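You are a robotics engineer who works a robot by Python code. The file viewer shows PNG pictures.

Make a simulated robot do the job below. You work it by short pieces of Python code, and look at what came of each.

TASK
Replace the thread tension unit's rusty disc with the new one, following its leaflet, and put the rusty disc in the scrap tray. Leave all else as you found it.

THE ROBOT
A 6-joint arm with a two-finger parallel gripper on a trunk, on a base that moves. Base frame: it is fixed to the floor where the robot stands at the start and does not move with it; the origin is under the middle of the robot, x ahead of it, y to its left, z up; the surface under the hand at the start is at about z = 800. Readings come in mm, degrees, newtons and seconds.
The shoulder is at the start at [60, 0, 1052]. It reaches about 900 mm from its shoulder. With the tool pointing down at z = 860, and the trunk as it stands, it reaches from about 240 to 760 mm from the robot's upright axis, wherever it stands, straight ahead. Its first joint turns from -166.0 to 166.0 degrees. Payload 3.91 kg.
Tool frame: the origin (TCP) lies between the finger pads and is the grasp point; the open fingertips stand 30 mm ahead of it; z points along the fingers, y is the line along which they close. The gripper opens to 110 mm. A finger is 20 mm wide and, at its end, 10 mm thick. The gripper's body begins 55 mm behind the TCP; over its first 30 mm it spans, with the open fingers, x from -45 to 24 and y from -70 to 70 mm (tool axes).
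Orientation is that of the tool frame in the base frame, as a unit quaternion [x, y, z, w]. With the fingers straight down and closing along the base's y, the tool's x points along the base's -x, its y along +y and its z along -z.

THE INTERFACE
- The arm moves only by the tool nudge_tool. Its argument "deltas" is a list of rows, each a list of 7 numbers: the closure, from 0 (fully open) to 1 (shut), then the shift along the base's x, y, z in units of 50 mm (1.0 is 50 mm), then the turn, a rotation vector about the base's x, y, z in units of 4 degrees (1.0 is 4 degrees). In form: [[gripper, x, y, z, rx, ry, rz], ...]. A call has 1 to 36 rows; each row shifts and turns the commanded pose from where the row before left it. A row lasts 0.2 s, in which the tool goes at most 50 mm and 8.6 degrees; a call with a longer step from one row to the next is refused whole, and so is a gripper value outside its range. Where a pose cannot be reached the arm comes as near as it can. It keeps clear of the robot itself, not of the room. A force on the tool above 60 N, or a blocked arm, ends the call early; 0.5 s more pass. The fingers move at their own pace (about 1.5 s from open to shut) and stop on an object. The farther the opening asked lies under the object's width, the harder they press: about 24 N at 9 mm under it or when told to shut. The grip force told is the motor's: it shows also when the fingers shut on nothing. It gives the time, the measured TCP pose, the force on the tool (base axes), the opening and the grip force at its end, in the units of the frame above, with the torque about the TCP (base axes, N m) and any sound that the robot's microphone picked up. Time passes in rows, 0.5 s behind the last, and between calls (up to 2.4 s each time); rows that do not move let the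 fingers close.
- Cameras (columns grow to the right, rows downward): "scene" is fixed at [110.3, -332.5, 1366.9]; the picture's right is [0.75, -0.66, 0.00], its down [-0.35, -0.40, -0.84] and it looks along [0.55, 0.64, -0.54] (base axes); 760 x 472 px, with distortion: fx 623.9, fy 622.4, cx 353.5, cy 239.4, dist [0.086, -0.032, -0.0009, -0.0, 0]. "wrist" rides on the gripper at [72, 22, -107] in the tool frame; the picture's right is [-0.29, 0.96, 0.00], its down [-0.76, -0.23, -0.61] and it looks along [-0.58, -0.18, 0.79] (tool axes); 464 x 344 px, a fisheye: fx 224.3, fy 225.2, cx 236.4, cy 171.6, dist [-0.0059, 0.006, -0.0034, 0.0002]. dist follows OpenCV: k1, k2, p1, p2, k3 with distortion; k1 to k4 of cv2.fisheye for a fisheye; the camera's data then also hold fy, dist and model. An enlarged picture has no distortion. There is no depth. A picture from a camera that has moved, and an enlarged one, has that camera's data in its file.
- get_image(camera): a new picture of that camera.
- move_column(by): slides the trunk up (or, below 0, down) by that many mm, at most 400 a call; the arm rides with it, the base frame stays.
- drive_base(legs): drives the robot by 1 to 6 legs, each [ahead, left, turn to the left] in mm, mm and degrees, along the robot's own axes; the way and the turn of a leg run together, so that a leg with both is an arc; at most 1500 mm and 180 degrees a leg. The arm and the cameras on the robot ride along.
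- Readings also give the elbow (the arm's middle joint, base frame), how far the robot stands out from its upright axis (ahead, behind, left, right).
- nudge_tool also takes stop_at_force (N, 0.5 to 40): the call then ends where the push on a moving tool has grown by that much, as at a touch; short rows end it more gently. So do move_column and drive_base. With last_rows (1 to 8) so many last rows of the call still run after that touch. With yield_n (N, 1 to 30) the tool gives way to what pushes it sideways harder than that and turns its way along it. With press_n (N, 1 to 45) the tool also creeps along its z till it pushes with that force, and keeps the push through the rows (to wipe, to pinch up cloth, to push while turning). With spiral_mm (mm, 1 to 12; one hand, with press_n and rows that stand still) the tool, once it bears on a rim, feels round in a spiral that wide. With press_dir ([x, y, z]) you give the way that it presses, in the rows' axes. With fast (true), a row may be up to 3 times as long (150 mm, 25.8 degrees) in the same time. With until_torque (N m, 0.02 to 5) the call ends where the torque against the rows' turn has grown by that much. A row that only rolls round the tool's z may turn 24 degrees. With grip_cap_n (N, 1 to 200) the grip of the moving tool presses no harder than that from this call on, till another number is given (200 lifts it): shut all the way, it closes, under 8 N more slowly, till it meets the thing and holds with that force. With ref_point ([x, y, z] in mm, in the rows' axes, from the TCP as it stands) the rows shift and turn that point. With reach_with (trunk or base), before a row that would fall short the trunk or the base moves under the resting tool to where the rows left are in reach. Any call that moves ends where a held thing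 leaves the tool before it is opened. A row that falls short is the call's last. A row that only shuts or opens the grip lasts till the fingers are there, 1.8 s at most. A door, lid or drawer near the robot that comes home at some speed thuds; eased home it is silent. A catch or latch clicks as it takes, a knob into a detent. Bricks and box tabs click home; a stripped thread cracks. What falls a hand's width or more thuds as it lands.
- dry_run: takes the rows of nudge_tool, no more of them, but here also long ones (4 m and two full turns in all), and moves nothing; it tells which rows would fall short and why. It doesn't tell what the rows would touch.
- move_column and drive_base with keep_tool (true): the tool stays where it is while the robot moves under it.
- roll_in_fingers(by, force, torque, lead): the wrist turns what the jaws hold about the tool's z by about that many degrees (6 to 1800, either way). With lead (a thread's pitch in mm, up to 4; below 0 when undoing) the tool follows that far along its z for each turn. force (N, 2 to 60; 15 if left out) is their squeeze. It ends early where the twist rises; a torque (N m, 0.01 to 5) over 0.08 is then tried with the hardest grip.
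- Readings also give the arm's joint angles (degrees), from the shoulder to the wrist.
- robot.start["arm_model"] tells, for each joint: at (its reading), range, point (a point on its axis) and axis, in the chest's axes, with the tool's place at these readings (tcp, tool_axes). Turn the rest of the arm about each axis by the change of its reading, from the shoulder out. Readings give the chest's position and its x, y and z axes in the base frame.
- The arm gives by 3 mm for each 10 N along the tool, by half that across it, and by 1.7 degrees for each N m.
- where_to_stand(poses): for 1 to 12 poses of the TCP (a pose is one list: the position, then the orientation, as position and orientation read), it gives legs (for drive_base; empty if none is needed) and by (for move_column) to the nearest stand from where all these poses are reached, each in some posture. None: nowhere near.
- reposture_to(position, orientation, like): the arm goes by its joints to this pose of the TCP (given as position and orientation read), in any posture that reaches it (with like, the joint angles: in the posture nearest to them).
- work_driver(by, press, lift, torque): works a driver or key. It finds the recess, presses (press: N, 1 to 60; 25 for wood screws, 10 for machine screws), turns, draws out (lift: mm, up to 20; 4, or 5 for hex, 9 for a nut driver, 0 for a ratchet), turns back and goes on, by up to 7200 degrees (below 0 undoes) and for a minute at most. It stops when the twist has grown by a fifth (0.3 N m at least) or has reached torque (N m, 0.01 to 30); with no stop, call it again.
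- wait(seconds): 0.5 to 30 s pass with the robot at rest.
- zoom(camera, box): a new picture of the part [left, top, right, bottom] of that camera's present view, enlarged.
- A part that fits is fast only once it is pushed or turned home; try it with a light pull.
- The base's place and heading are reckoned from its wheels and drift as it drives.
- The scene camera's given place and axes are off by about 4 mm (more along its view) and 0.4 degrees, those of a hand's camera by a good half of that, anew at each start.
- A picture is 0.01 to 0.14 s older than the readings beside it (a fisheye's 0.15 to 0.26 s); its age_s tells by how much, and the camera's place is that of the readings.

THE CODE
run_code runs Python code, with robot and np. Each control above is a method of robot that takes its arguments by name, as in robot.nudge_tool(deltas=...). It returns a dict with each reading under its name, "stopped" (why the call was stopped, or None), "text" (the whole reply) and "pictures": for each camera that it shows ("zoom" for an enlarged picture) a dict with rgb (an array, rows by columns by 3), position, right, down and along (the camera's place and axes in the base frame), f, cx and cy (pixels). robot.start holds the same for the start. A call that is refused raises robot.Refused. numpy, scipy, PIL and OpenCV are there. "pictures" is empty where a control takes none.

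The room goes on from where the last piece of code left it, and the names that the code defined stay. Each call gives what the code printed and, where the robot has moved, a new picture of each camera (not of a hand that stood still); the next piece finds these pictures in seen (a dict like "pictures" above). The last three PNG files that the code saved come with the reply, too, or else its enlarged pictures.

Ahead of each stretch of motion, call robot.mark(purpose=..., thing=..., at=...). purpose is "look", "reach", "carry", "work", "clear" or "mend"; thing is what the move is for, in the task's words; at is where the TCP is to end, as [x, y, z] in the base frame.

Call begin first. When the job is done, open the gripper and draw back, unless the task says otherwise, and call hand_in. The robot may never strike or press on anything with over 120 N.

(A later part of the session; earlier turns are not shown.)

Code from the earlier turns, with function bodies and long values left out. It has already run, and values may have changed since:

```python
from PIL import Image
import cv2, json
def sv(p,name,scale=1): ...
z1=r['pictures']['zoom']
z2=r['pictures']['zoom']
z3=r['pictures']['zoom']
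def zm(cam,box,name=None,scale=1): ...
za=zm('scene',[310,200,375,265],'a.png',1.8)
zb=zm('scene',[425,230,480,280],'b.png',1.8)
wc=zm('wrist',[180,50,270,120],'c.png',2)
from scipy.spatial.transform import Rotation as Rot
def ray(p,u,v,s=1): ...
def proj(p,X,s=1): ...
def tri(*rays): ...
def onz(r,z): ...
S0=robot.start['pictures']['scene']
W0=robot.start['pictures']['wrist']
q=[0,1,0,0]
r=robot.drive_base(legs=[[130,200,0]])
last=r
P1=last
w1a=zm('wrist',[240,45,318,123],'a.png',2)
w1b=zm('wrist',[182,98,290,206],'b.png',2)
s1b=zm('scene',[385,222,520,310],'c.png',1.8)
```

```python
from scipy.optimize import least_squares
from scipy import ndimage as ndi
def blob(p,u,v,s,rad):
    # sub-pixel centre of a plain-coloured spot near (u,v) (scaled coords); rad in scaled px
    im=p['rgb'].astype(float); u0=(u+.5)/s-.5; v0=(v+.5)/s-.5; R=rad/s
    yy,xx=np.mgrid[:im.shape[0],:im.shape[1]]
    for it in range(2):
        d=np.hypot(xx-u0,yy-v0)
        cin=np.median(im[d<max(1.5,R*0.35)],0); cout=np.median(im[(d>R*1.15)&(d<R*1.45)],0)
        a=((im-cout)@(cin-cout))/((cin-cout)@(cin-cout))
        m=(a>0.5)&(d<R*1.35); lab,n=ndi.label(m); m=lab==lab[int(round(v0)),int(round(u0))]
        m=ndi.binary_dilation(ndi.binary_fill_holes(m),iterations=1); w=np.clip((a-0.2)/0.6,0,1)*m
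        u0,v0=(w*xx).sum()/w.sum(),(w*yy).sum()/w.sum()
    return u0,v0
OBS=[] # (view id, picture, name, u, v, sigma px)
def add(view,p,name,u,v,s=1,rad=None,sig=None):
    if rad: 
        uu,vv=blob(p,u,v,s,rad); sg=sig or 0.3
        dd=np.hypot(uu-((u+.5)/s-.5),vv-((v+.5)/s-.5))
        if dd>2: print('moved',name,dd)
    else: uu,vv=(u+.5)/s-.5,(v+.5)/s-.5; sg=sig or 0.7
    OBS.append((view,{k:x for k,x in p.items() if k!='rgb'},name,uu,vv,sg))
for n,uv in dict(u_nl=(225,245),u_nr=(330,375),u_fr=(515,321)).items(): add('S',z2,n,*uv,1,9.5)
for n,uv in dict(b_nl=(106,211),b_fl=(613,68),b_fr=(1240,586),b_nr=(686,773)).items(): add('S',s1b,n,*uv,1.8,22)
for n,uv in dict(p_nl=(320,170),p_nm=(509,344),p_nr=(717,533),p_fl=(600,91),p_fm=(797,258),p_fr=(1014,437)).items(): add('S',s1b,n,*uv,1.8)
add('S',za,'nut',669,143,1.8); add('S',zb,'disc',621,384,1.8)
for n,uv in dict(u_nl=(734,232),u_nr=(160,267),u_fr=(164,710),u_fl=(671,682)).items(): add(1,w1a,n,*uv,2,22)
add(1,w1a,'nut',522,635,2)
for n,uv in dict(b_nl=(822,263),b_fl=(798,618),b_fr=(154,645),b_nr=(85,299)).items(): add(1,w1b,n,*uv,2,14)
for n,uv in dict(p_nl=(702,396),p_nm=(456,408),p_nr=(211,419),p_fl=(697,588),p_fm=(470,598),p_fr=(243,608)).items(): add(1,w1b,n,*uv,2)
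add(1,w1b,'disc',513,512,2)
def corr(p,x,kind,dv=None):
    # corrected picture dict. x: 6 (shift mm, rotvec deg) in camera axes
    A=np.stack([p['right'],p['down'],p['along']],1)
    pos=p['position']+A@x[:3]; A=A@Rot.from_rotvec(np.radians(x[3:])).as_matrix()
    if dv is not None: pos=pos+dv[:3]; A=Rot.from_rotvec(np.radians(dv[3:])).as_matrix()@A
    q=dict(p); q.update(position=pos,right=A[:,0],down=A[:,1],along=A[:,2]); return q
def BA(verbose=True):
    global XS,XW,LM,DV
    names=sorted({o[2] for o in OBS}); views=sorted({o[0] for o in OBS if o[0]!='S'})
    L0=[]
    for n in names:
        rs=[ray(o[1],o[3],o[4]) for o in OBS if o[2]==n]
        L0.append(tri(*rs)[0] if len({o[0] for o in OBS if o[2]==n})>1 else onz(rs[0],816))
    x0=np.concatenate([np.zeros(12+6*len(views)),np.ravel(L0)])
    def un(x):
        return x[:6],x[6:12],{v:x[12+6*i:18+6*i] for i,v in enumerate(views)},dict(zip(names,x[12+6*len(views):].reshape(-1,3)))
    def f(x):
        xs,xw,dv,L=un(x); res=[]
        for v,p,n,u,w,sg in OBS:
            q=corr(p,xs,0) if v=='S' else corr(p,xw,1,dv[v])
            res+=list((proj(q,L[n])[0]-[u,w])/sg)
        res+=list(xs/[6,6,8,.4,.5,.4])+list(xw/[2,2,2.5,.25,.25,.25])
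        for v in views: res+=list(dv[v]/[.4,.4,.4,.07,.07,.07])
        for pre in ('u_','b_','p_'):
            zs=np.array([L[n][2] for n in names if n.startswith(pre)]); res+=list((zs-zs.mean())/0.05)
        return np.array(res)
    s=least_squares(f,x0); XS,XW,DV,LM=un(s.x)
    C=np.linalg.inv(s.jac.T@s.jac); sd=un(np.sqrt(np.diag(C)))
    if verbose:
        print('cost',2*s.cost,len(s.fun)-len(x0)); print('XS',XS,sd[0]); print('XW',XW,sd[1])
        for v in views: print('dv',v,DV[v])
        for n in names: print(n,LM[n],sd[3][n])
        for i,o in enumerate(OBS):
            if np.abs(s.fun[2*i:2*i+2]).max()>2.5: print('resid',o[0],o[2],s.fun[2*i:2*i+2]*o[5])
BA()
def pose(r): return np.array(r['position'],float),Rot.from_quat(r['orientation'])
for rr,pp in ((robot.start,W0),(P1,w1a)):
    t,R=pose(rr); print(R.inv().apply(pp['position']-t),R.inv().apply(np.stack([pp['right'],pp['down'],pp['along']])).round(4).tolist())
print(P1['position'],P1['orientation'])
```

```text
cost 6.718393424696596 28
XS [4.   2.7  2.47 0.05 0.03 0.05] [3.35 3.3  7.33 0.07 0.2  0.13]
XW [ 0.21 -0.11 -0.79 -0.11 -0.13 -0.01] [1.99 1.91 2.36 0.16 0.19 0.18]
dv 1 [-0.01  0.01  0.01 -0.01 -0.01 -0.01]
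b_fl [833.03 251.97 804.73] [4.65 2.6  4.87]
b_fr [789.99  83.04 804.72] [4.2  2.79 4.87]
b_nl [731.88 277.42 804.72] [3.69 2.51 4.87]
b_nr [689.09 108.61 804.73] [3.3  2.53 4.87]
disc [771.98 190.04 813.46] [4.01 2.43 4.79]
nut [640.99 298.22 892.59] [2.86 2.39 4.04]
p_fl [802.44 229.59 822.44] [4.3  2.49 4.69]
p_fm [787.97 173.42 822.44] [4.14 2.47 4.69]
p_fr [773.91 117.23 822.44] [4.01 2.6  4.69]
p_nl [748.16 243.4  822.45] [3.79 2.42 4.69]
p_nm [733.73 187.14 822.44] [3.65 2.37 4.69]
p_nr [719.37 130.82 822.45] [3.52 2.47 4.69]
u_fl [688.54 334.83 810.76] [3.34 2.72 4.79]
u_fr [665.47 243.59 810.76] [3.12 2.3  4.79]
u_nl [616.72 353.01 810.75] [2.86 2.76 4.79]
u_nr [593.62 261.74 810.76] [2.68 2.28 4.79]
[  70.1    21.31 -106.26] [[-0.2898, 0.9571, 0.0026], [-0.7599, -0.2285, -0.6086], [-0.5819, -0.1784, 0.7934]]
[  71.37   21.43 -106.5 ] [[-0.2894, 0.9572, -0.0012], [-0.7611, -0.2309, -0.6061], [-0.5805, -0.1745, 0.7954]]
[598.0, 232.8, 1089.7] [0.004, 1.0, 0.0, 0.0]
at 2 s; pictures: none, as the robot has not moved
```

```python
R0=Rot.from_quat([0,1,0,0])
def Ry(yaw): return Rot.from_euler('z',yaw,degrees=True)*R0
def G(w): return float(np.clip(1-w/110,0,1))
CMD=dict(p=pose(last)[0],R=pose(last)[1],g=0.0)
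def plan(wps,v=150,w=35,blend=0,nmin=2,start=None):
    # wps: list of (pos,R,g); one eased pass through them, corners rounded by blend mm
    st=start or CMD
    pts=[(st['p'],st['R'],st['g'])]
    for p,R,g in wps: pts.append((np.array(p,float),R if R is not None else pts[-1][1],g if g is not None else pts[-1][2]))
    T=[0]
    for a,b in zip(pts,pts[1:]):
        T.append(T[-1]+max(np.linalg.norm(b[0]-a[0])/v,np.degrees((b[1]*a[1].inv()).magnitude())/w,1e-3))
    def at(t):
        t=np.clip(t,0,T[-1]); i=min(np.searchsorted(T,t,side='right')-1,len(T)-2); s=(t-T[i])/(T[i+1]-T[i]); a,b=pts[i],pts[i+1]
        return a[0]+(b[0]-a[0])*s,Rot.from_rotvec((b[1]*a[1].inv()).as_rotvec()*s)*a[1],a[2]+(b[2]-a[2])*s
    n=max(nmin,int(np.ceil(T[-1]/0.2))+2)
    wt=np.minimum(1,np.minimum((np.arange(n)+1)/3,(n-np.arange(n))/3)); ts=np.cumsum(wt)/wt.sum()*T[-1]
    out=[]
    for t in ts:
        p,R,g=at(t); h=min(blend/v,t,T[-1]-t)
        if h>1e-6: p=np.mean([at(x)[0] for x in np.linspace(t-h,t+h,11)],0)
        out.append((p,R,g))
    rows=[];pp,RR=st['p'],st['R']
    for p,R,g in out:
        rows.append([float(np.clip(g,0,1))]+[float(x) for x in (p-pp)/50]+[float(x) for x in np.degrees((R*RR.inv()).as_rotvec())/4]); pp,RR=p,R
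    return rows,out[-1]
def rep(r):
    t,R=pose(r); e=np.degrees((R*CMD['R'].inv()).as_rotvec())
    print('t',r['time'],'pos',t,'err',t-CMD['p'],'rot err',e,'F',r['wrist_force'],'T',r['wrist_torque'],'w',r['gripper_width'],'gf',r['grip_force'],'stop',r['stopped'])
    for l in r['text'].splitlines():
        if l.split(':')[0] not in ('time','position','orientation','wrist_force','wrist_torque','gripper_width','grip_force','elbow','trunk travel left (down, up)','robot x, y, heading','stands out','chest position','chest axes'): print('   ',l)
def go(wps,v=150,w=35,blend=0,nmin=2,hold=0,**kw):
    global last
    rows,end=plan(wps,v,w,blend,nmin); rows+=[[rows[-1][0],0,0,0,0,0,0]]*hold
    last=robot.nudge_tool(deltas=rows,**kw)
    CMD.update(p=end[0],R=end[1],g=end[2])
    rep(last); return last
YAW=47
rows,_=plan([([641,298,950],Ry(YAW),G(48))]); print(robot.dry_run(deltas=rows)['text'])
robot.mark(purpose='reach',thing="thread tension unit's nut",at=[641,298,908])
go([([641,298,950],Ry(YAW),G(48))],hold=1); P2=last
```

```text
every row is in reach
t 4.6 pos [640.7 297.5 950.8] err [-0.3 -0.5  0.8] rot err [0.11 0.05 0.13] F [-0.7, 0.0, -0.3] T [-0.04, 0.02, 0.03] w 47.7 gf 0.0 stop None
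    joint angles: [-12.8, 36.9, 0.0, 85.5, 0.2, 57.6, -34.7]
    joints allow a turn about the tool's z of: [200.0, -130.0]
at 5 s; pictures: scene, wrist
```

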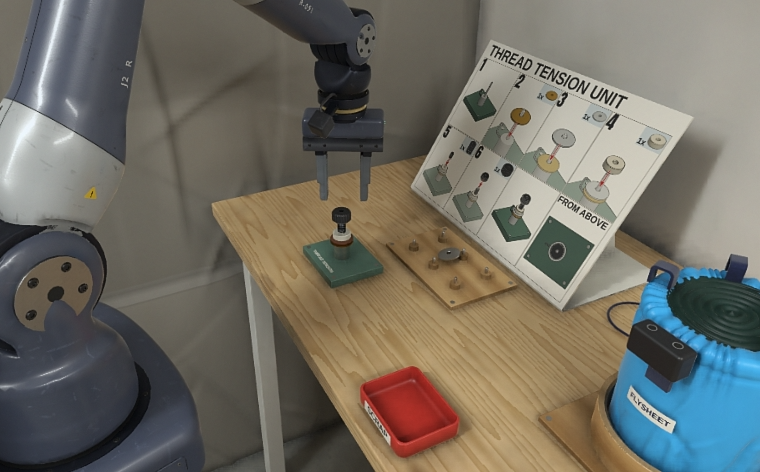

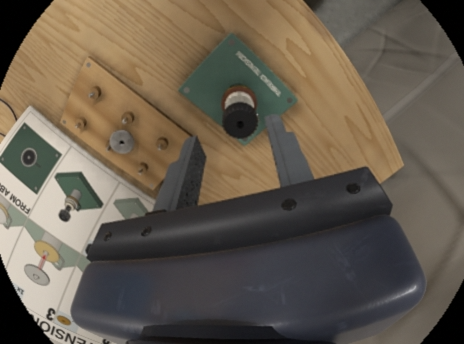

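```python
w2a=zm('wrist',[175,25,305,155],'a.png',2)
w2b=zm('wrist',[60,55,200,195],'b.png',2)
s2a=zm('scene',[300,160,385,262],'c.png',1.8)
w2c=zm('wrist',[210,82,270,142])
```

```text
at 5 s; pictures: a.png, b.png, c.png
```

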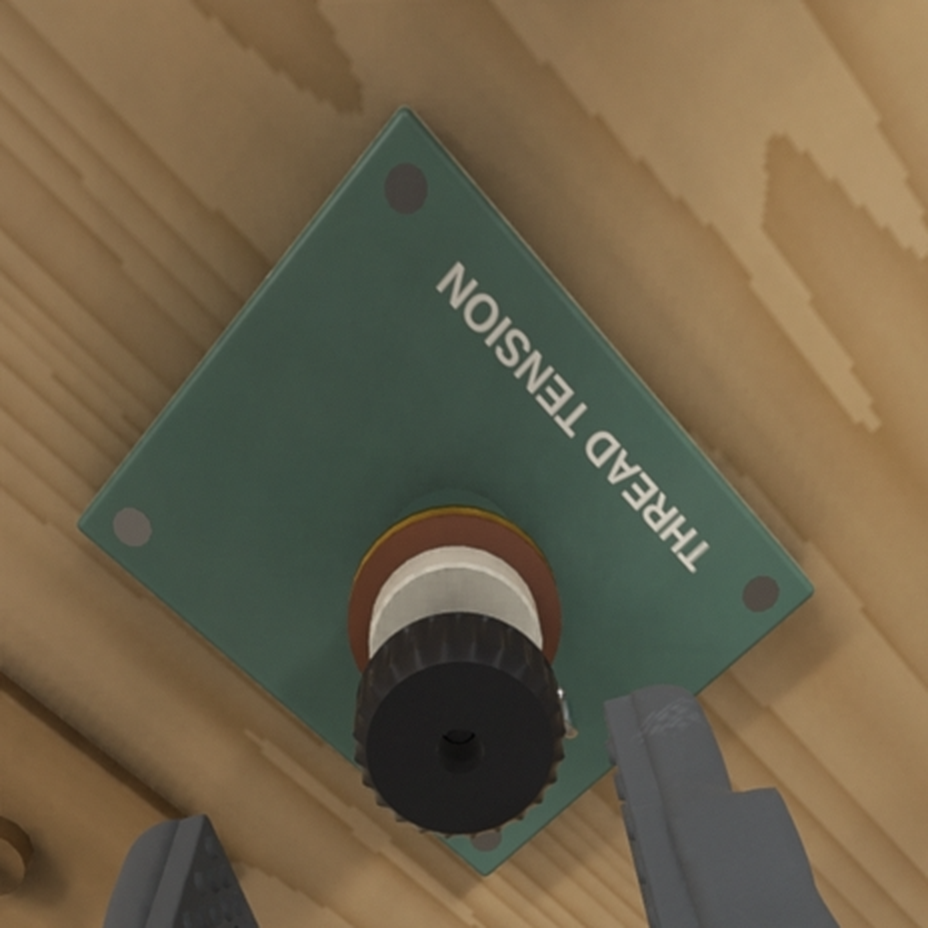

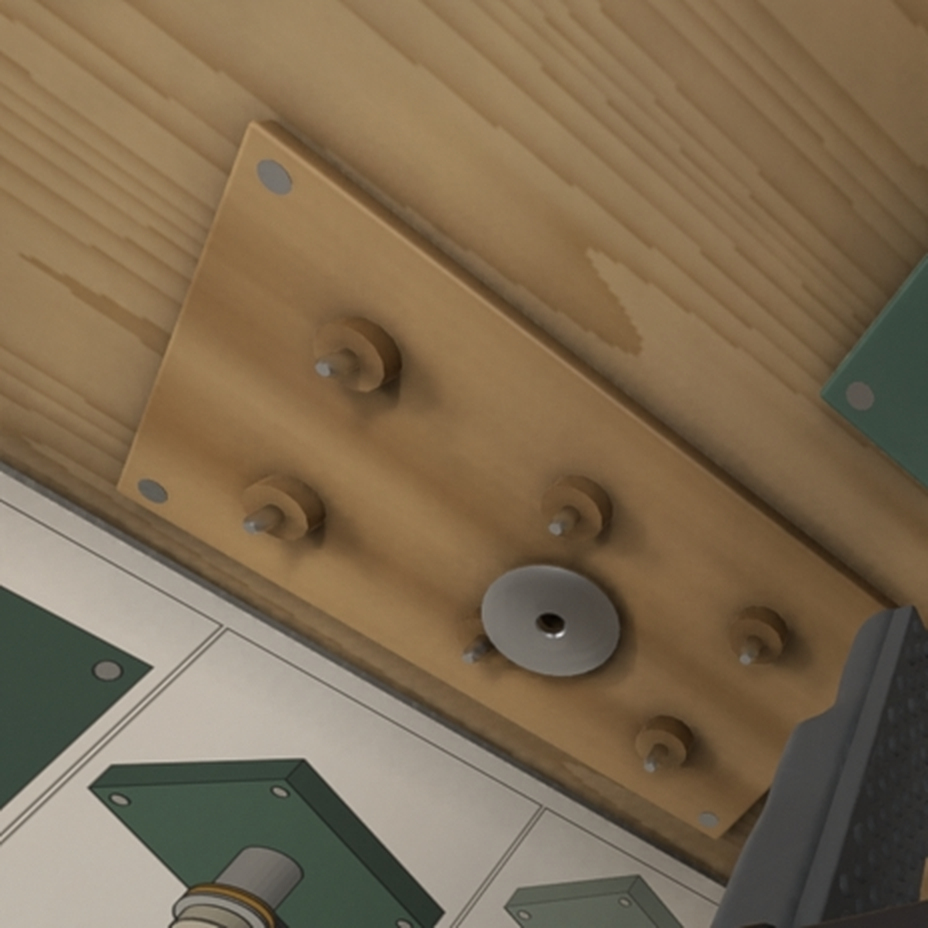

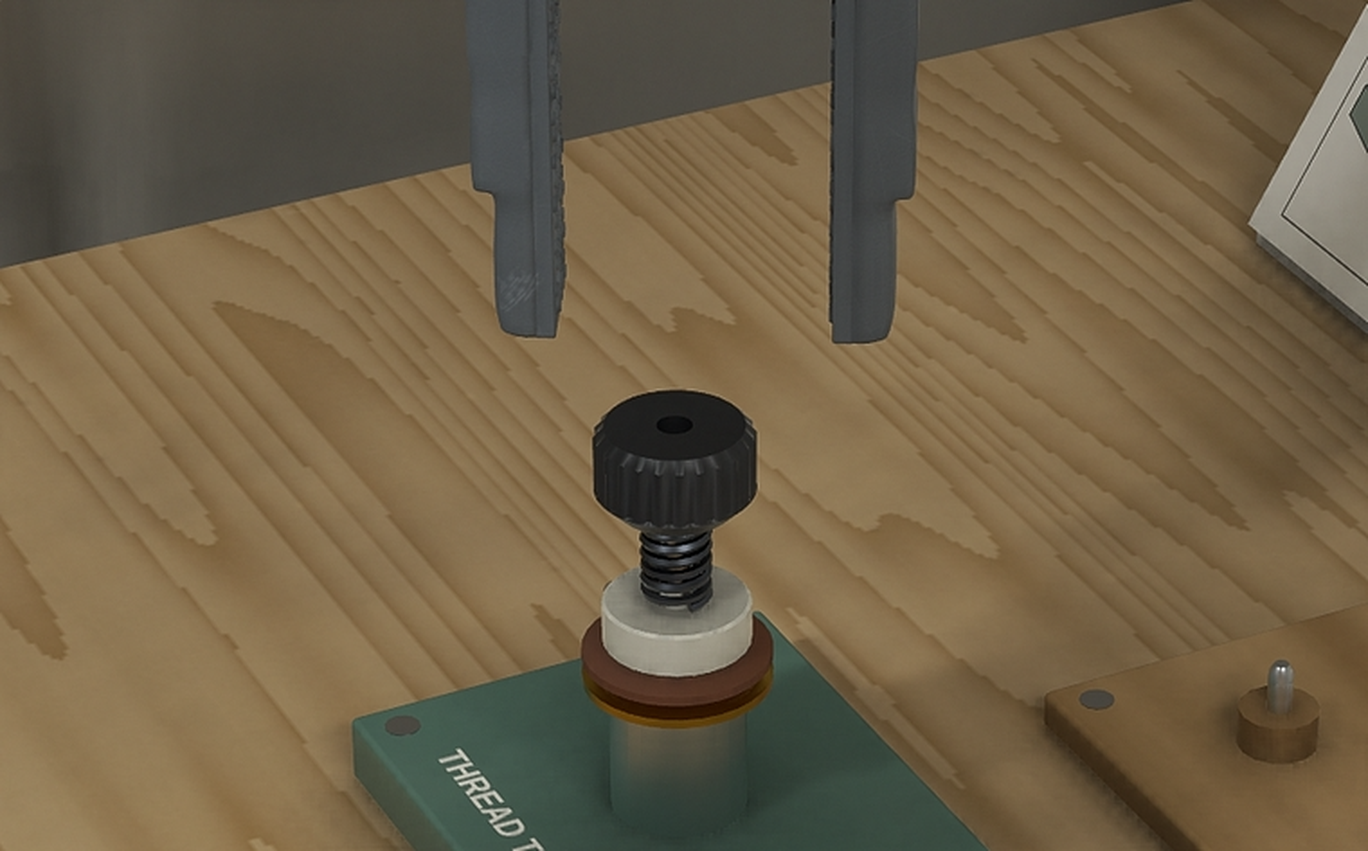

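```python
for n,uv in dict(u_nl=(761,594),u_nr=(406,188),u_fr=(132,527)).items(): add(2,w2a,n,*uv,2,24 if n=='u_nr' else 20)
add(2,w2a,'nut',460,751,2)
for n,uv in dict(b_fl=(709,819,10),b_fr=(152,491,14),b_nr=(274,176,19)).items(): add(2,w2b,n,uv[0],uv[1],2,uv[2])
for n,uv in dict(p_nl=(746,659),p_nm=(556,528),p_nr=(323,369),p_fl=(650,767),p_fm=(469,657),p_fr=(250,526)).items(): add(2,w2b,n,*uv,2)
add(2,w2b,'disc',551,626,2)
VIEWS={}
def addview(v,r,p,cmd=None):
    t,R=pose(r); VIEWS[v]=dict(t=t,R=R,w=r['gripper_width'],cp=np.array(p['position']),cR=Rot.from_matrix(np.stack([p['right'],p['down'],p['along']],1)),cmd=cmd)
addview(1,P1,w1a); addview(2,P2,w2a,(CMD['p'].copy(),CMD['R']))
FOBS=[] # finger corner: (view, cam, picture, side, u, v)
def addf(v,cam,p,side,u,w,s): FOBS.append((v,cam,{k:x for k,x in p.items() if k!='rgb'},side,(u+.5)/s-.5,(w+.5)/s-.5))
addf(2,'S',s2a,1,555,337,1.8); addf(2,'S',s2a,-1,833,342,1.8)
addf(2,'W',w2a,1,606,701,2); addf(2,'W',w2a,-1,205,814,2); addf(1,'W',w1a,1,713,744,2)
# nominal mount = mean of the readings
def mount_nom():
    ts=[V['R'].inv().apply(V['cp']-V['t']) for V in VIEWS.values()]+[np.array([72,22,-107.])]*3
    return np.mean(ts,0),Rot.concatenate([V['R'].inv()*V['cR'] for V in VIEWS.values()]).mean()
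def setcam(p,pos,R):
    A=R.as_matrix(); q=dict(p); q.update(position=pos,right=A[:,0],down=A[:,1],along=A[:,2]); return q
rv=lambda x:Rot.from_rotvec(np.radians(x))
def BA(verbose=True):
    global XS,MT,MR,LM,TP,FC
    names=sorted({o[2] for o in OBS}); views=sorted(VIEWS); mt,mR=mount_nom(); nv=len(views)
    L0=[LM[n] if n in LM else tri(*[ray(o[1],o[3],o[4]) for o in OBS if o[2]==n])[0] for n in names]
    x0=np.concatenate([np.zeros(12),[8,0.3,30],np.zeros(6*nv),np.ravel(L0)])
    def un(x): return x[:6],x[6:12],x[12:15],{v:x[15+6*i:21+6*i] for i,v in enumerate(views)},dict(zip(names,x[15+6*nv:].reshape(-1,3)))
    def f(x):
        xs,xw,fc,dv,L=un(x); res=[]
        tp={v:(VIEWS[v]['t']+dv[v][:3],rv(dv[v][3:])*VIEWS[v]['R']) for v in views}
        cw={v:(t+R.apply(mt+xw[:3]),R*mR*rv(xw[3:])) for v,(t,R) in tp.items()}
        for v,p,n,u,w,sg in OBS:
            q=corr(p,xs,0) if v=='S' else setcam(p,*cw[v]); res+=list((proj(q,L[n])[0]-[u,w])/sg)
        for v,c,p,sd,u,w in FOBS:
            q=corr(p,xs,0) if c=='S' else setcam(p,*cw[v]); X=tp[v][0]+tp[v][1].apply([fc[0],sd*(VIEWS[v]['w']/2+fc[1]),fc[2]])
            res+=list((proj(q,X)[0]-[u,w])/[0.8,1.5])
        res+=list(xs/[6,6,8,.4,.5,.4])+list(xw/[2,2,2.5,.25,.25,.25])+list((fc-[8,.3,30])/[1.5,.5,.4])
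        for v in views:
            V=VIEWS[v]; t,R=tp[v]; res+=list(dv[v]/[.5,.5,.5,.12,.12,.12])
            res+=list((t+R.apply(mt)-V['cp'])/.5)+list(np.degrees((R*mR*V['cR'].inv()).as_rotvec())/.12)
            if V['cmd'] is not None: res+=list((t-V['cmd'][0])/.6)+list(np.degrees((R*V['cmd'][1].inv()).as_rotvec())/.2)
        for pre in ('u_','b_','p_'):
            zs=np.array([L[n][2] for n in names if n.startswith(pre)]); res+=list((zs-zs.mean())/0.05)
        return np.array(res)
    s=least_squares(f,x0); XS,xw,FC,dv,LM=un(s.x); MT=mt+xw[:3]; MR=mR*rv(xw[3:])
    TP={v:(VIEWS[v]['t']+dv[v][:3],rv(dv[v][3:])*VIEWS[v]['R']) for v in views}
    sd=un(np.sqrt(np.diag(np.linalg.inv(s.jac.T@s.jac))))
    if verbose:
        print('cost',2*s.cost,len(s.fun)-len(x0)); print('XS',XS,sd[0]); print('XW',xw,sd[1],MT); print('FC',FC,sd[2])
        for v in views: print('dv',v,dv[v],TP[v][0])
        for n in names: print(n,LM[n],sd[4][n])
        for i,o in enumerate(OBS):
            if np.abs(s.fun[2*i:2*i+2]).max()>2.5: print('resid',o[0],o[2],s.fun[2*i:2*i+2]*o[5])
        print('finger res',s.fun[2*len(OBS):2*len(OBS)+2*len(FOBS)])
BA()
print(np.mean([LM[n] for n in LM if n.startswith('u_')],0))
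```

```text
cost 35.03092627897873 84
XS [ 2.04 -0.31  1.16  0.07 -0.06 -0.07] [2.49 1.07 2.7  0.05 0.15 0.1 ]
XW [ 2.71  2.14 -3.52 -0.18  0.12 -0.06] [0.72 0.34 0.66 0.11 0.13 0.13] [  74.66   23.75 -110.27]
FC [10.28  1.01 30.09] [0.69 0.14 0.39]
dv 1 [ 0.25  0.23 -0.18  0.01  0.05  0.07] [ 598.25  233.03 1089.52]
dv 2 [ 0.26 -0.42 -0.36  0.05 -0.03 -0.05] [640.96 297.08 950.44]
b_fl [832.03 256.07 807.64] [1.19 0.91 0.92]
b_fr [789.35  86.83 807.62] [1.25 0.93 0.92]
b_nl [730.55 281.22 807.62] [0.89 0.71 0.91]
b_nr [688.14 112.1  807.63] [0.99 0.74 0.91]
disc [770.82 193.74 816.53] [1.06 0.78 0.92]
nut [639.18 301.59 895.71] [0.64 0.51 0.74]
p_fl [801.34 233.56 825.38] [1.1  0.83 0.87]
p_fm [786.95 177.28 825.37] [1.1  0.82 0.87]
p_fr [772.95 120.92 825.38] [1.14 0.85 0.87]
p_nl [746.88 247.21 825.38] [0.94 0.72 0.87]
p_nm [732.57 190.84 825.37] [0.95 0.71 0.87]
p_nr [718.43 134.44 825.38] [1.   0.75 0.87]
u_fl [686.93 338.56 813.69] [0.76 0.68 0.87]
u_fr [664.08 247.09 813.69] [0.75 0.56 0.87]
u_nl [614.87 356.44 813.68] [0.65 0.61 0.87]
u_nr [592.06 265.02 813.69] [0.66 0.5  0.87]
finger res [-0.87 -0.11  0.04 -0.03 -1.04  0.82  0.34  0.18  0.1  -0.23]
[639.48 301.78 813.69]
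at 5 s; pictures: none, as the robot has not moved
```

```python
POST=np.array([639.3,301.7])
def SC(p): return corr(p,XS,0)
def hz(p,u,v,s,axis,rad=0):
    # height of the front point of a circle of radius rad about a vertical axis
    o,d=ray(p,u,v,s); h=np.linalg.norm(axis-o[:2])-rad
    return o[2]+d[2]*h/np.linalg.norm(d[:2])
def lat(p,u,v,s,axis):
    o,d=ray(p,u,v,s); e=d[:2]/np.linalg.norm(d[:2]); a=axis-o[:2]
    return e[0]*a[1]-e[1]*a[0]
q=SC(za)
for n,a,b in [('nut',(541,200),(799,200)),('spring',(615,360),(729,360)),('spacer',(555,440),(792,440)),('rusty',(523,500),(824,500)),('pillar',(569,680),(783,680)),('nuthole',(640,143),(698,143))]:
    print(n,lat(q,*a,1.8,POST),lat(q,*b,1.8,POST))
for n,v,rad in [('nut top',143,0),('knurl top',222,15),('knurl bot',305,15),('spacer top',473,13.3),('spacer bot',538,14),('rust rim top',572,18),('rust rim bot',585,18),('brass top',606,18),('brass bot',619,18),('pillar bot',792,13)]:
    print(n,round(hz(q,672,v,1.8,POST,rad),2))
q=SC(zb); ax=LM['p_nm'][:2]
print('pin',lat(q,343,520,1.8,ax),lat(q,398,520,1.8,ax),'boss',lat(q,277,580,1.8,ax),lat(q,453,580,1.8,ax),'boss top',hz(q,366,606,1.8,ax,8.3),'boss bot',hz(q,362,678,1.8,ax,8.3))
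im=cv2.resize(za['rgb'][200:360,270:480],None,fx=6,fy=6,interpolation=cv2.INTER_CUBIC)
Image.fromarray(np.clip(im*1.5,0,255).astype('uint8')).save('a.png')
im=cv2.resize(w2c['rgb'],None,fx=2,fy=2,interpolation=cv2.INTER_CUBIC)
Image.fromarray((255*(im/255.)**0.55).astype('uint8')).save('b.png')
zl=zm('scene',[425,140,535,245],'c.png',1.8)
```

```text
nut -14.960813277714465 15.157952396190012
spring -6.622935909510204 6.850500231146782
spacer -13.902695039270839 14.277754716721631
rusty -17.867390936625668 18.086032113102988
pillar -12.804500542457902 13.121915380528492
nuthole -3.3190651898261194 3.4237524791133183
nut top 895.55
knurl top 893.68
knurl bot 882.58
spacer top 858.61
spacer bot 850.01
rust rim top 847.82
rust rim bot 846.0
brass top 843.06
brass bot 841.23
pillar bot 813.13
pin -2.186753173329919 2.7884665082983133 boss -7.74229059313933 8.236568689185276 boss top 815.7528227942353 boss bot 807.7619667533507
at 5 s; pictures: a.png, b.png, c.png
```

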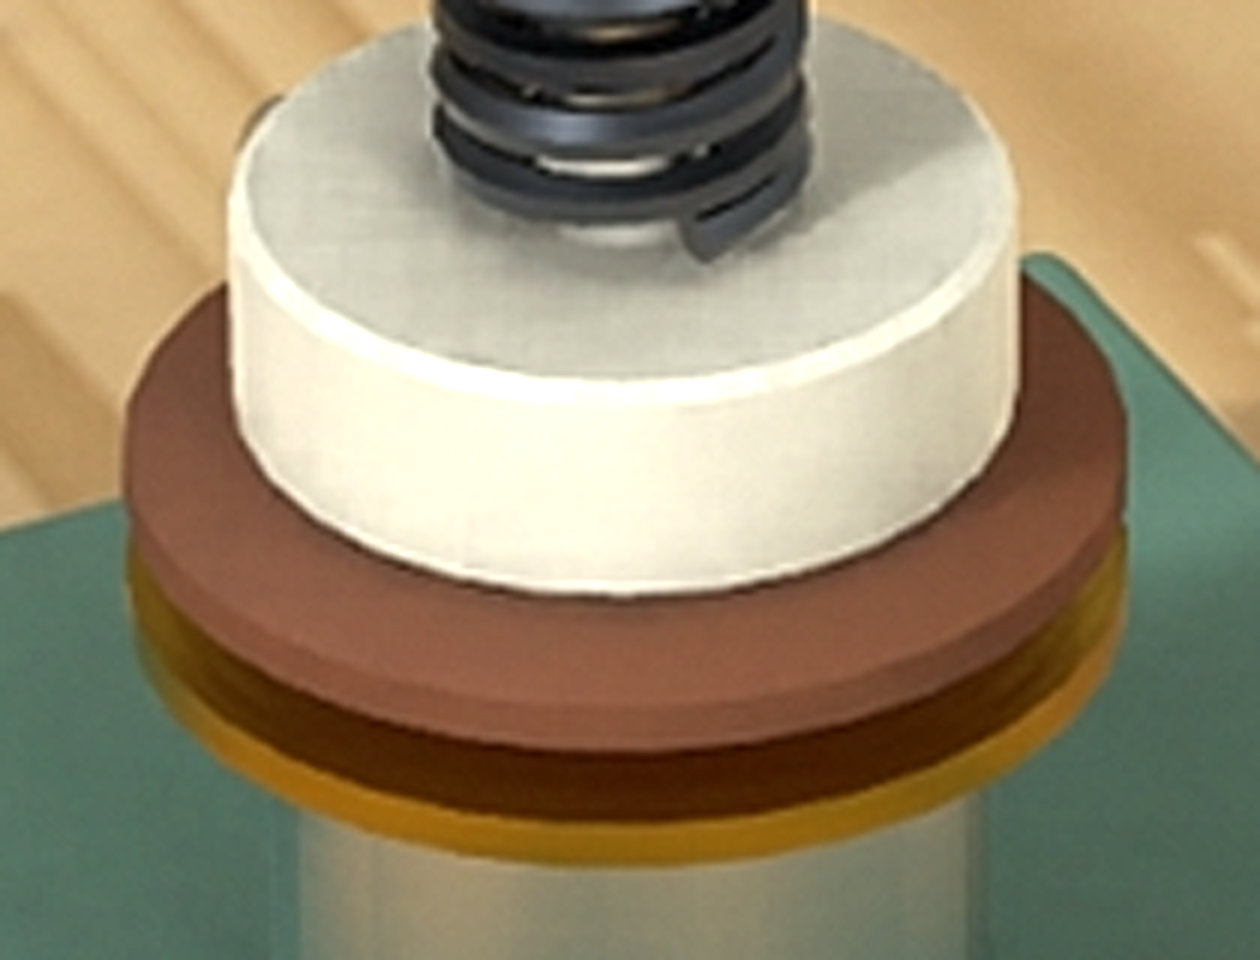

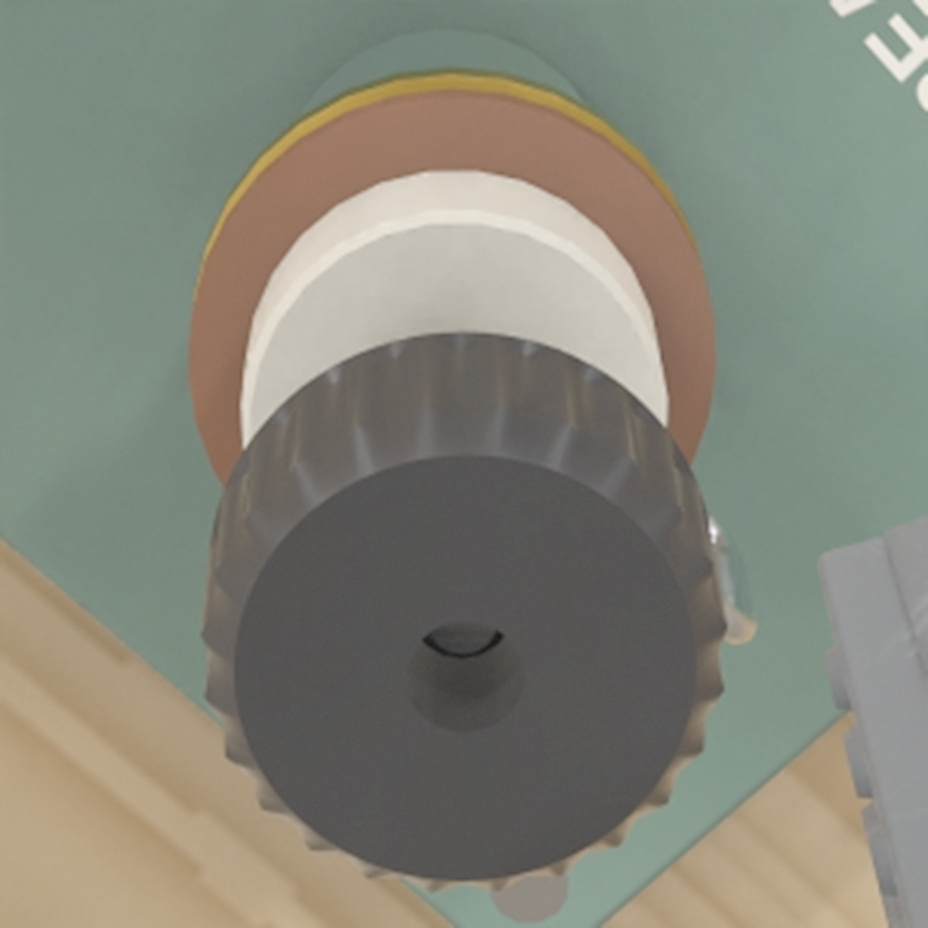

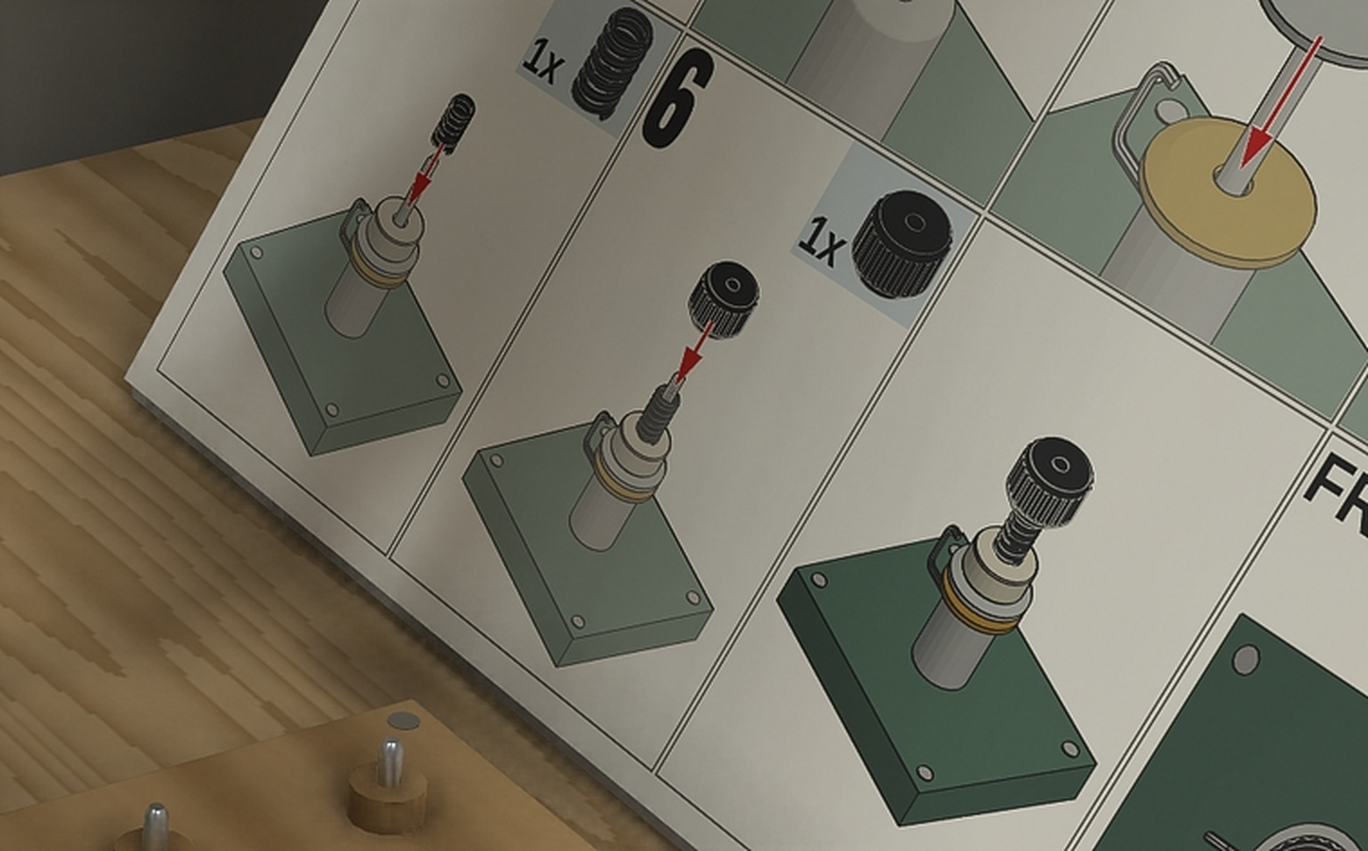

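```python
robot.mark(purpose='reach',thing="thread tension unit's nut",at=[639.3,301.7,909])
go([([*POST,909],Ry(YAW),G(40))],v=80,hold=1); P3=last
w3a=zm('wrist',[165,35,315,185],'a.png',2)
w3b=zm('wrist',[35,65,185,215],'b.png',2)
s3a=zm('scene',[303,180,383,260],'c.png',1.8)
```

```text
t 6.1 pos [638.4 302.4 909.6] err [-0.9  0.7  0.6] rot err [ 0.01  0.26 -0.08] F [0.1, 0.0, -0.5] T [-0.04, 0.01, 0.03] w 39.3 gf 0.1 stop None
    joint angles: [-13.5, 41.1, 0.0, 87.2, 0.1, 51.8, -34.0]
    joints allow a turn about the tool's z of: [200.0, -130.0]
at 6 s; pictures: scene, wrist, a.png, b.png, c.png
```

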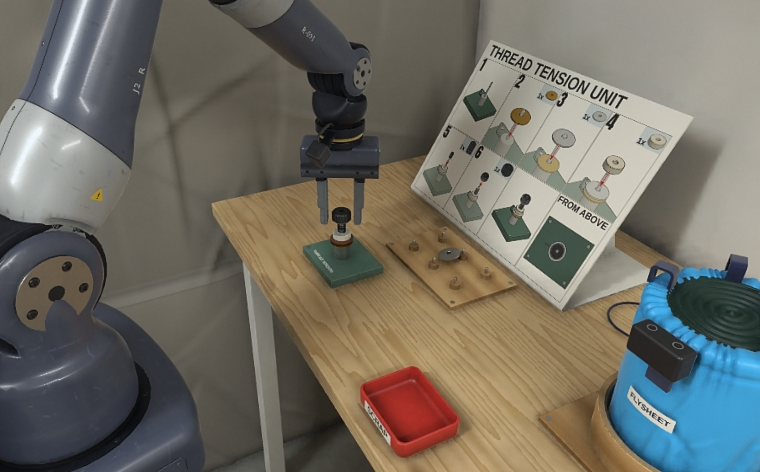

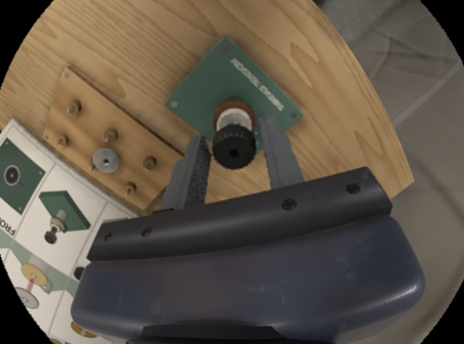

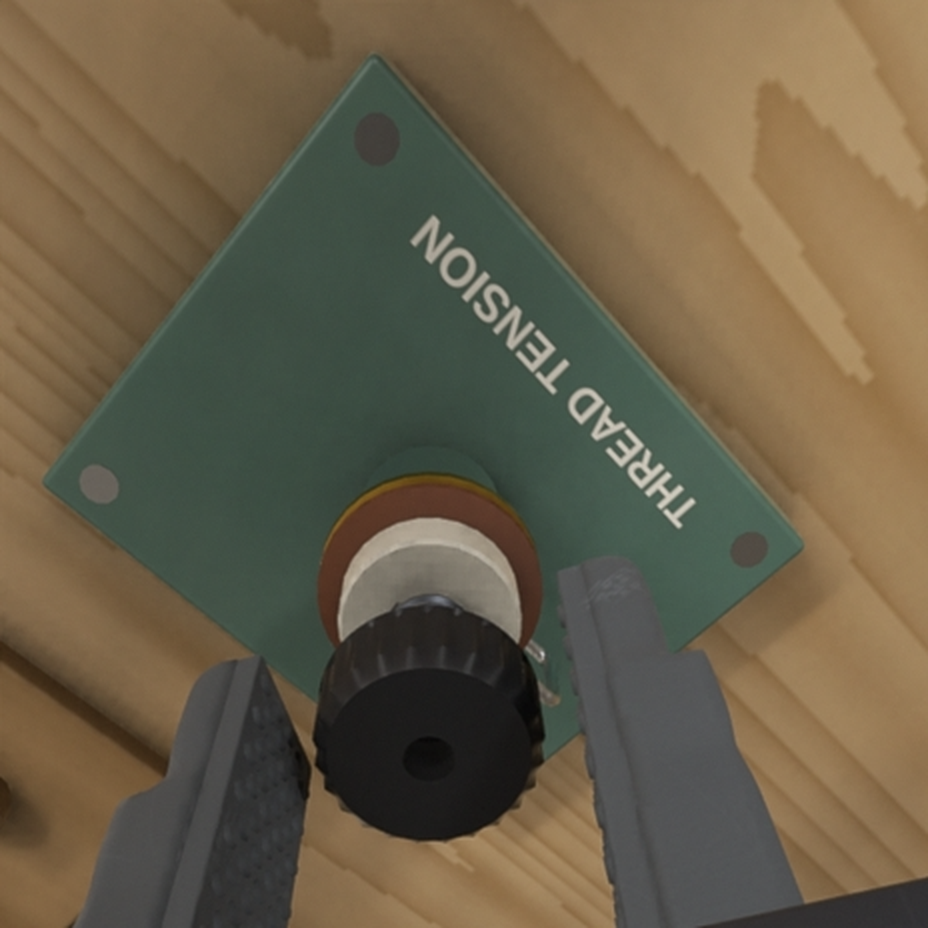

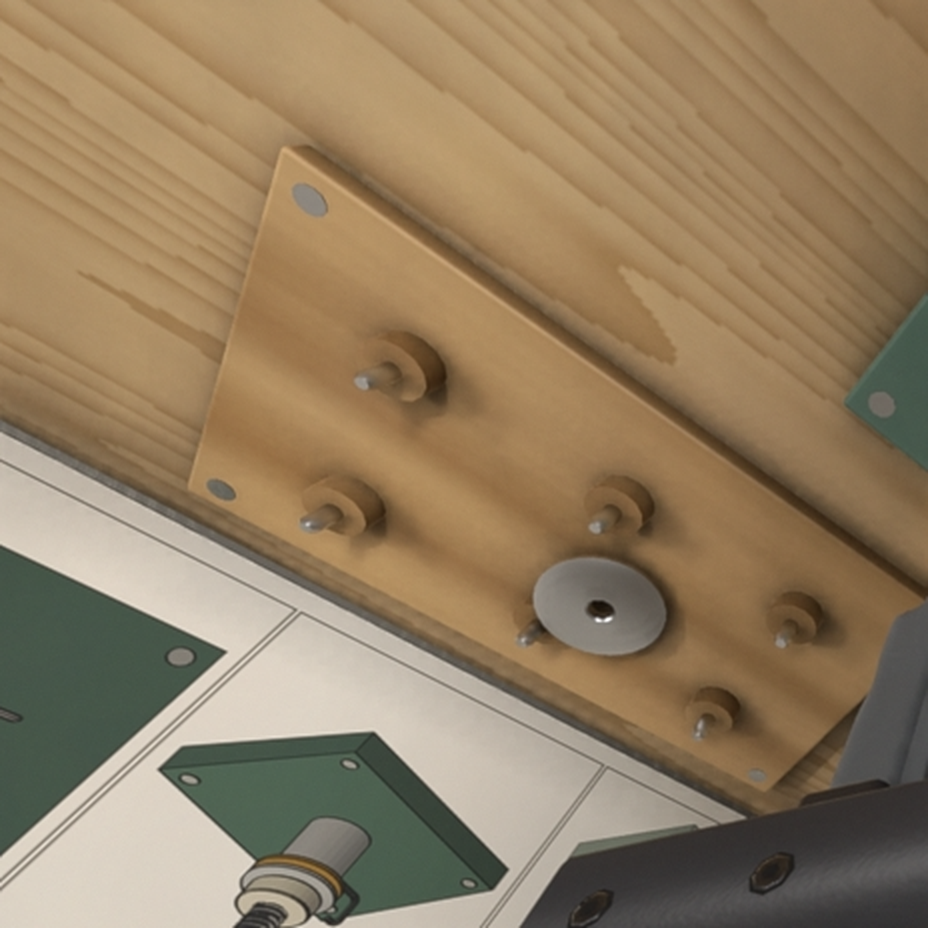

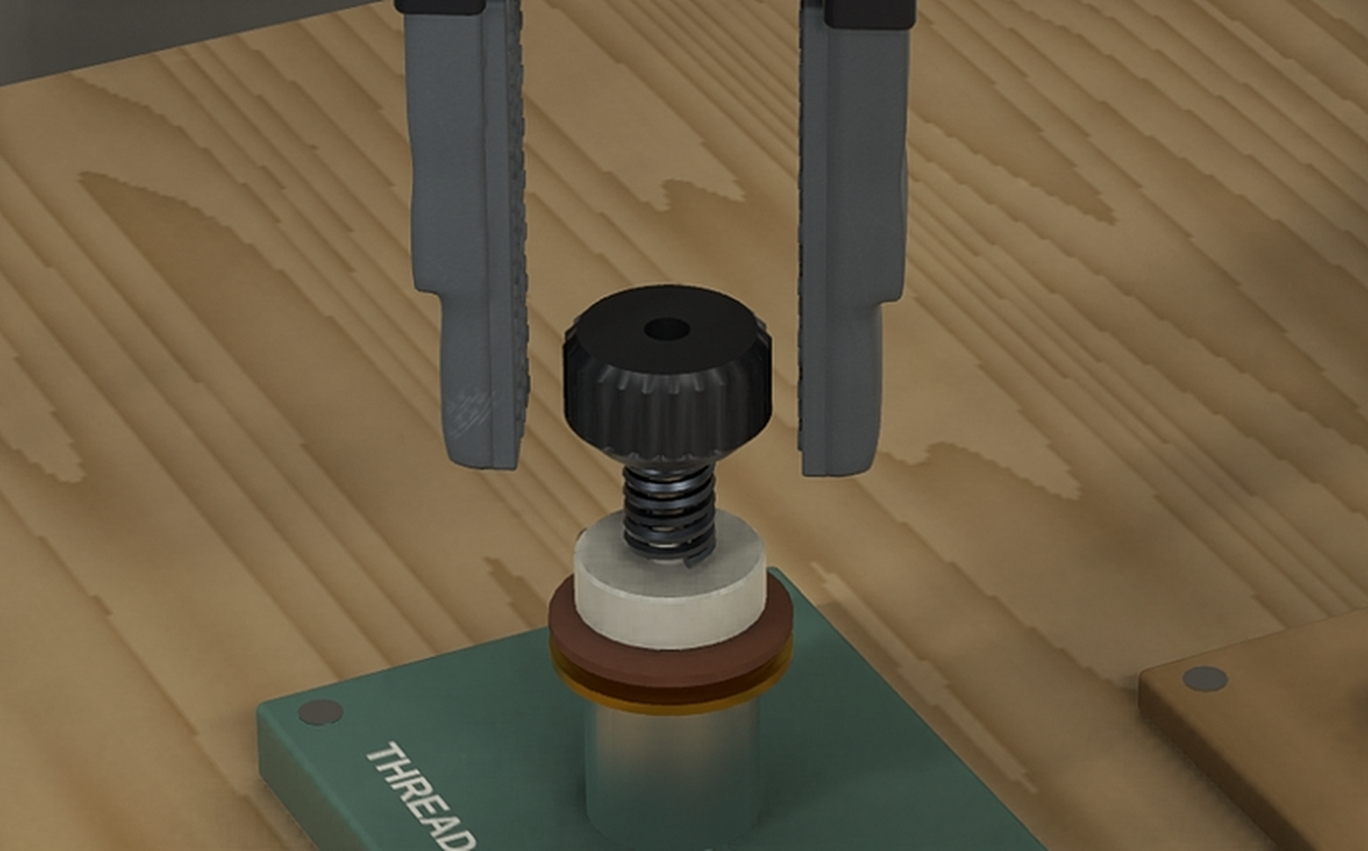

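```python
addview(3,P3,w3a,(CMD['p'].copy(),CMD['R']))
for n,uv in dict(u_nl=(749,549),u_nr=(377,139),u_fr=(98,484)).items(): add(3,w3a,n,*uv,2,25 if n=='u_nr' else 20)
add(3,w3a,'nut',428,759,2)
for n,uv in dict(b_fl=(756,774,9),b_fr=(220,490,14),b_nr=(310,200,19)).items(): add(3,w3b,n,uv[0],uv[1],2,uv[2])
for n,uv in dict(p_nl=(781,643),p_nm=(595,528),p_nr=(361,382),p_fl=(699,734),p_fm=(521,641),p_fr=(306,525)).items(): add(3,w3b,n,*uv,2)
add(3,w3b,'disc',600,611,2)
addf(3,'S',s3a,1,516,469,1.8); addf(3,'S',s3a,-1,803,475,1.8)
addf(3,'W',w3a,1,558,572,2); addf(3,'W',w3a,-1,261,657,2)
BA()
print(np.mean([LM[n] for n in LM if n.startswith('u_')],0))
t,R=TP[3]; print('nut in tool',R.inv().apply(LM['nut']-t))
```

```text
cost 68.54403201329224 132
XS [ 0.37 -0.3   0.07  0.08  0.03 -0.04] [2.33 0.97 2.24 0.05 0.14 0.09]
XW [ 3.31  2.08 -3.63 -0.25  0.15  0.01] [0.67 0.29 0.56 0.09 0.12 0.12] [  75.4    23.71 -110.1 ]
FC [10.8   0.99 30.1 ] [0.65 0.1  0.39]
dv 1 [ 0.41  0.36 -0.03  0.05  0.05  0.03] [ 598.41  233.16 1089.67]
dv 2 [ 0.57  0.13 -0.18  0.08 -0.07 -0.08] [641.27 297.63 950.62]
dv 3 [-0.25 -0.95 -0.71 -0.04 -0.05  0.07] [638.15 301.45 908.89]
b_fl [832.77 256.3  807.2 ] [0.94 0.85 0.69]
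b_fr [789.74  86.83 807.18] [1.05 0.85 0.69]
b_nl [731.04 281.61 807.19] [0.72 0.66 0.69]
b_nr [688.32 112.28 807.19] [0.86 0.67 0.68]
disc [771.18 193.86 816.21] [0.87 0.73 0.7 ]
nut [639.29 301.94 895.61] [0.55 0.48 0.59]
p_fl [801.76 233.8  825.  ] [0.89 0.78 0.66]
p_fm [787.32 177.34 825.  ] [0.91 0.76 0.66]
p_fr [773.17 120.94 825.01] [0.96 0.78 0.66]
p_nl [747.3  247.5  825.01] [0.76 0.68 0.66]
p_nm [732.91 191.04 825.01] [0.79 0.66 0.66]
p_nr [718.62 134.55 825.01] [0.85 0.69 0.66]
u_fl [687.33 339.06 813.34] [0.61 0.61 0.64]
u_fr [664.32 247.45 813.34] [0.62 0.52 0.64]
u_nl [615.11 357.02 813.34] [0.54 0.54 0.64]
u_nr [592.19 265.48 813.34] [0.56 0.47 0.64]
finger res [-0.6  -0.32 -0.07 -0.28 -1.08  0.94  0.44  0.32  0.07 -0.07 -0.56  0.27  0.11  0.2  -0.23  0.28 -0.23 -0.46]
[639.74 302.25 813.34]
nut in tool [-1.18 -0.53 13.27]
at 6 s; pictures: none, as the robot has not moved
```

```python
def TC(p): return setcam(p,MT,MR)   # wrist picture in the tool frame
w3c=zm('wrist',[175,125,230,180],'a.png',2)
im=cv2.resize(w3c['rgb'],None,fx=2,fy=2,interpolation=cv2.INTER_CUBIC)
Image.fromarray((255*(im/255.)**0.6).astype('uint8')).save('a.png')
for uv in [(261,657),(310,768),(558,572)]: print(onz(ray(TC(w3a),*uv,2),30))
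im=cv2.resize(z1['rgb'][150:300,40:140],None,fx=6,fy=6,interpolation=cv2.INTER_CUBIC)
Image.fromarray((255*(im/255.)**0.6).astype('uint8')).save('b.png')
```

```text
[ 10.63 -20.64  30.  ]
[ -8.18 -20.66  30.  ]
[10.94 20.72 30.  ]
at 6 s; pictures: a.png, b.png
```

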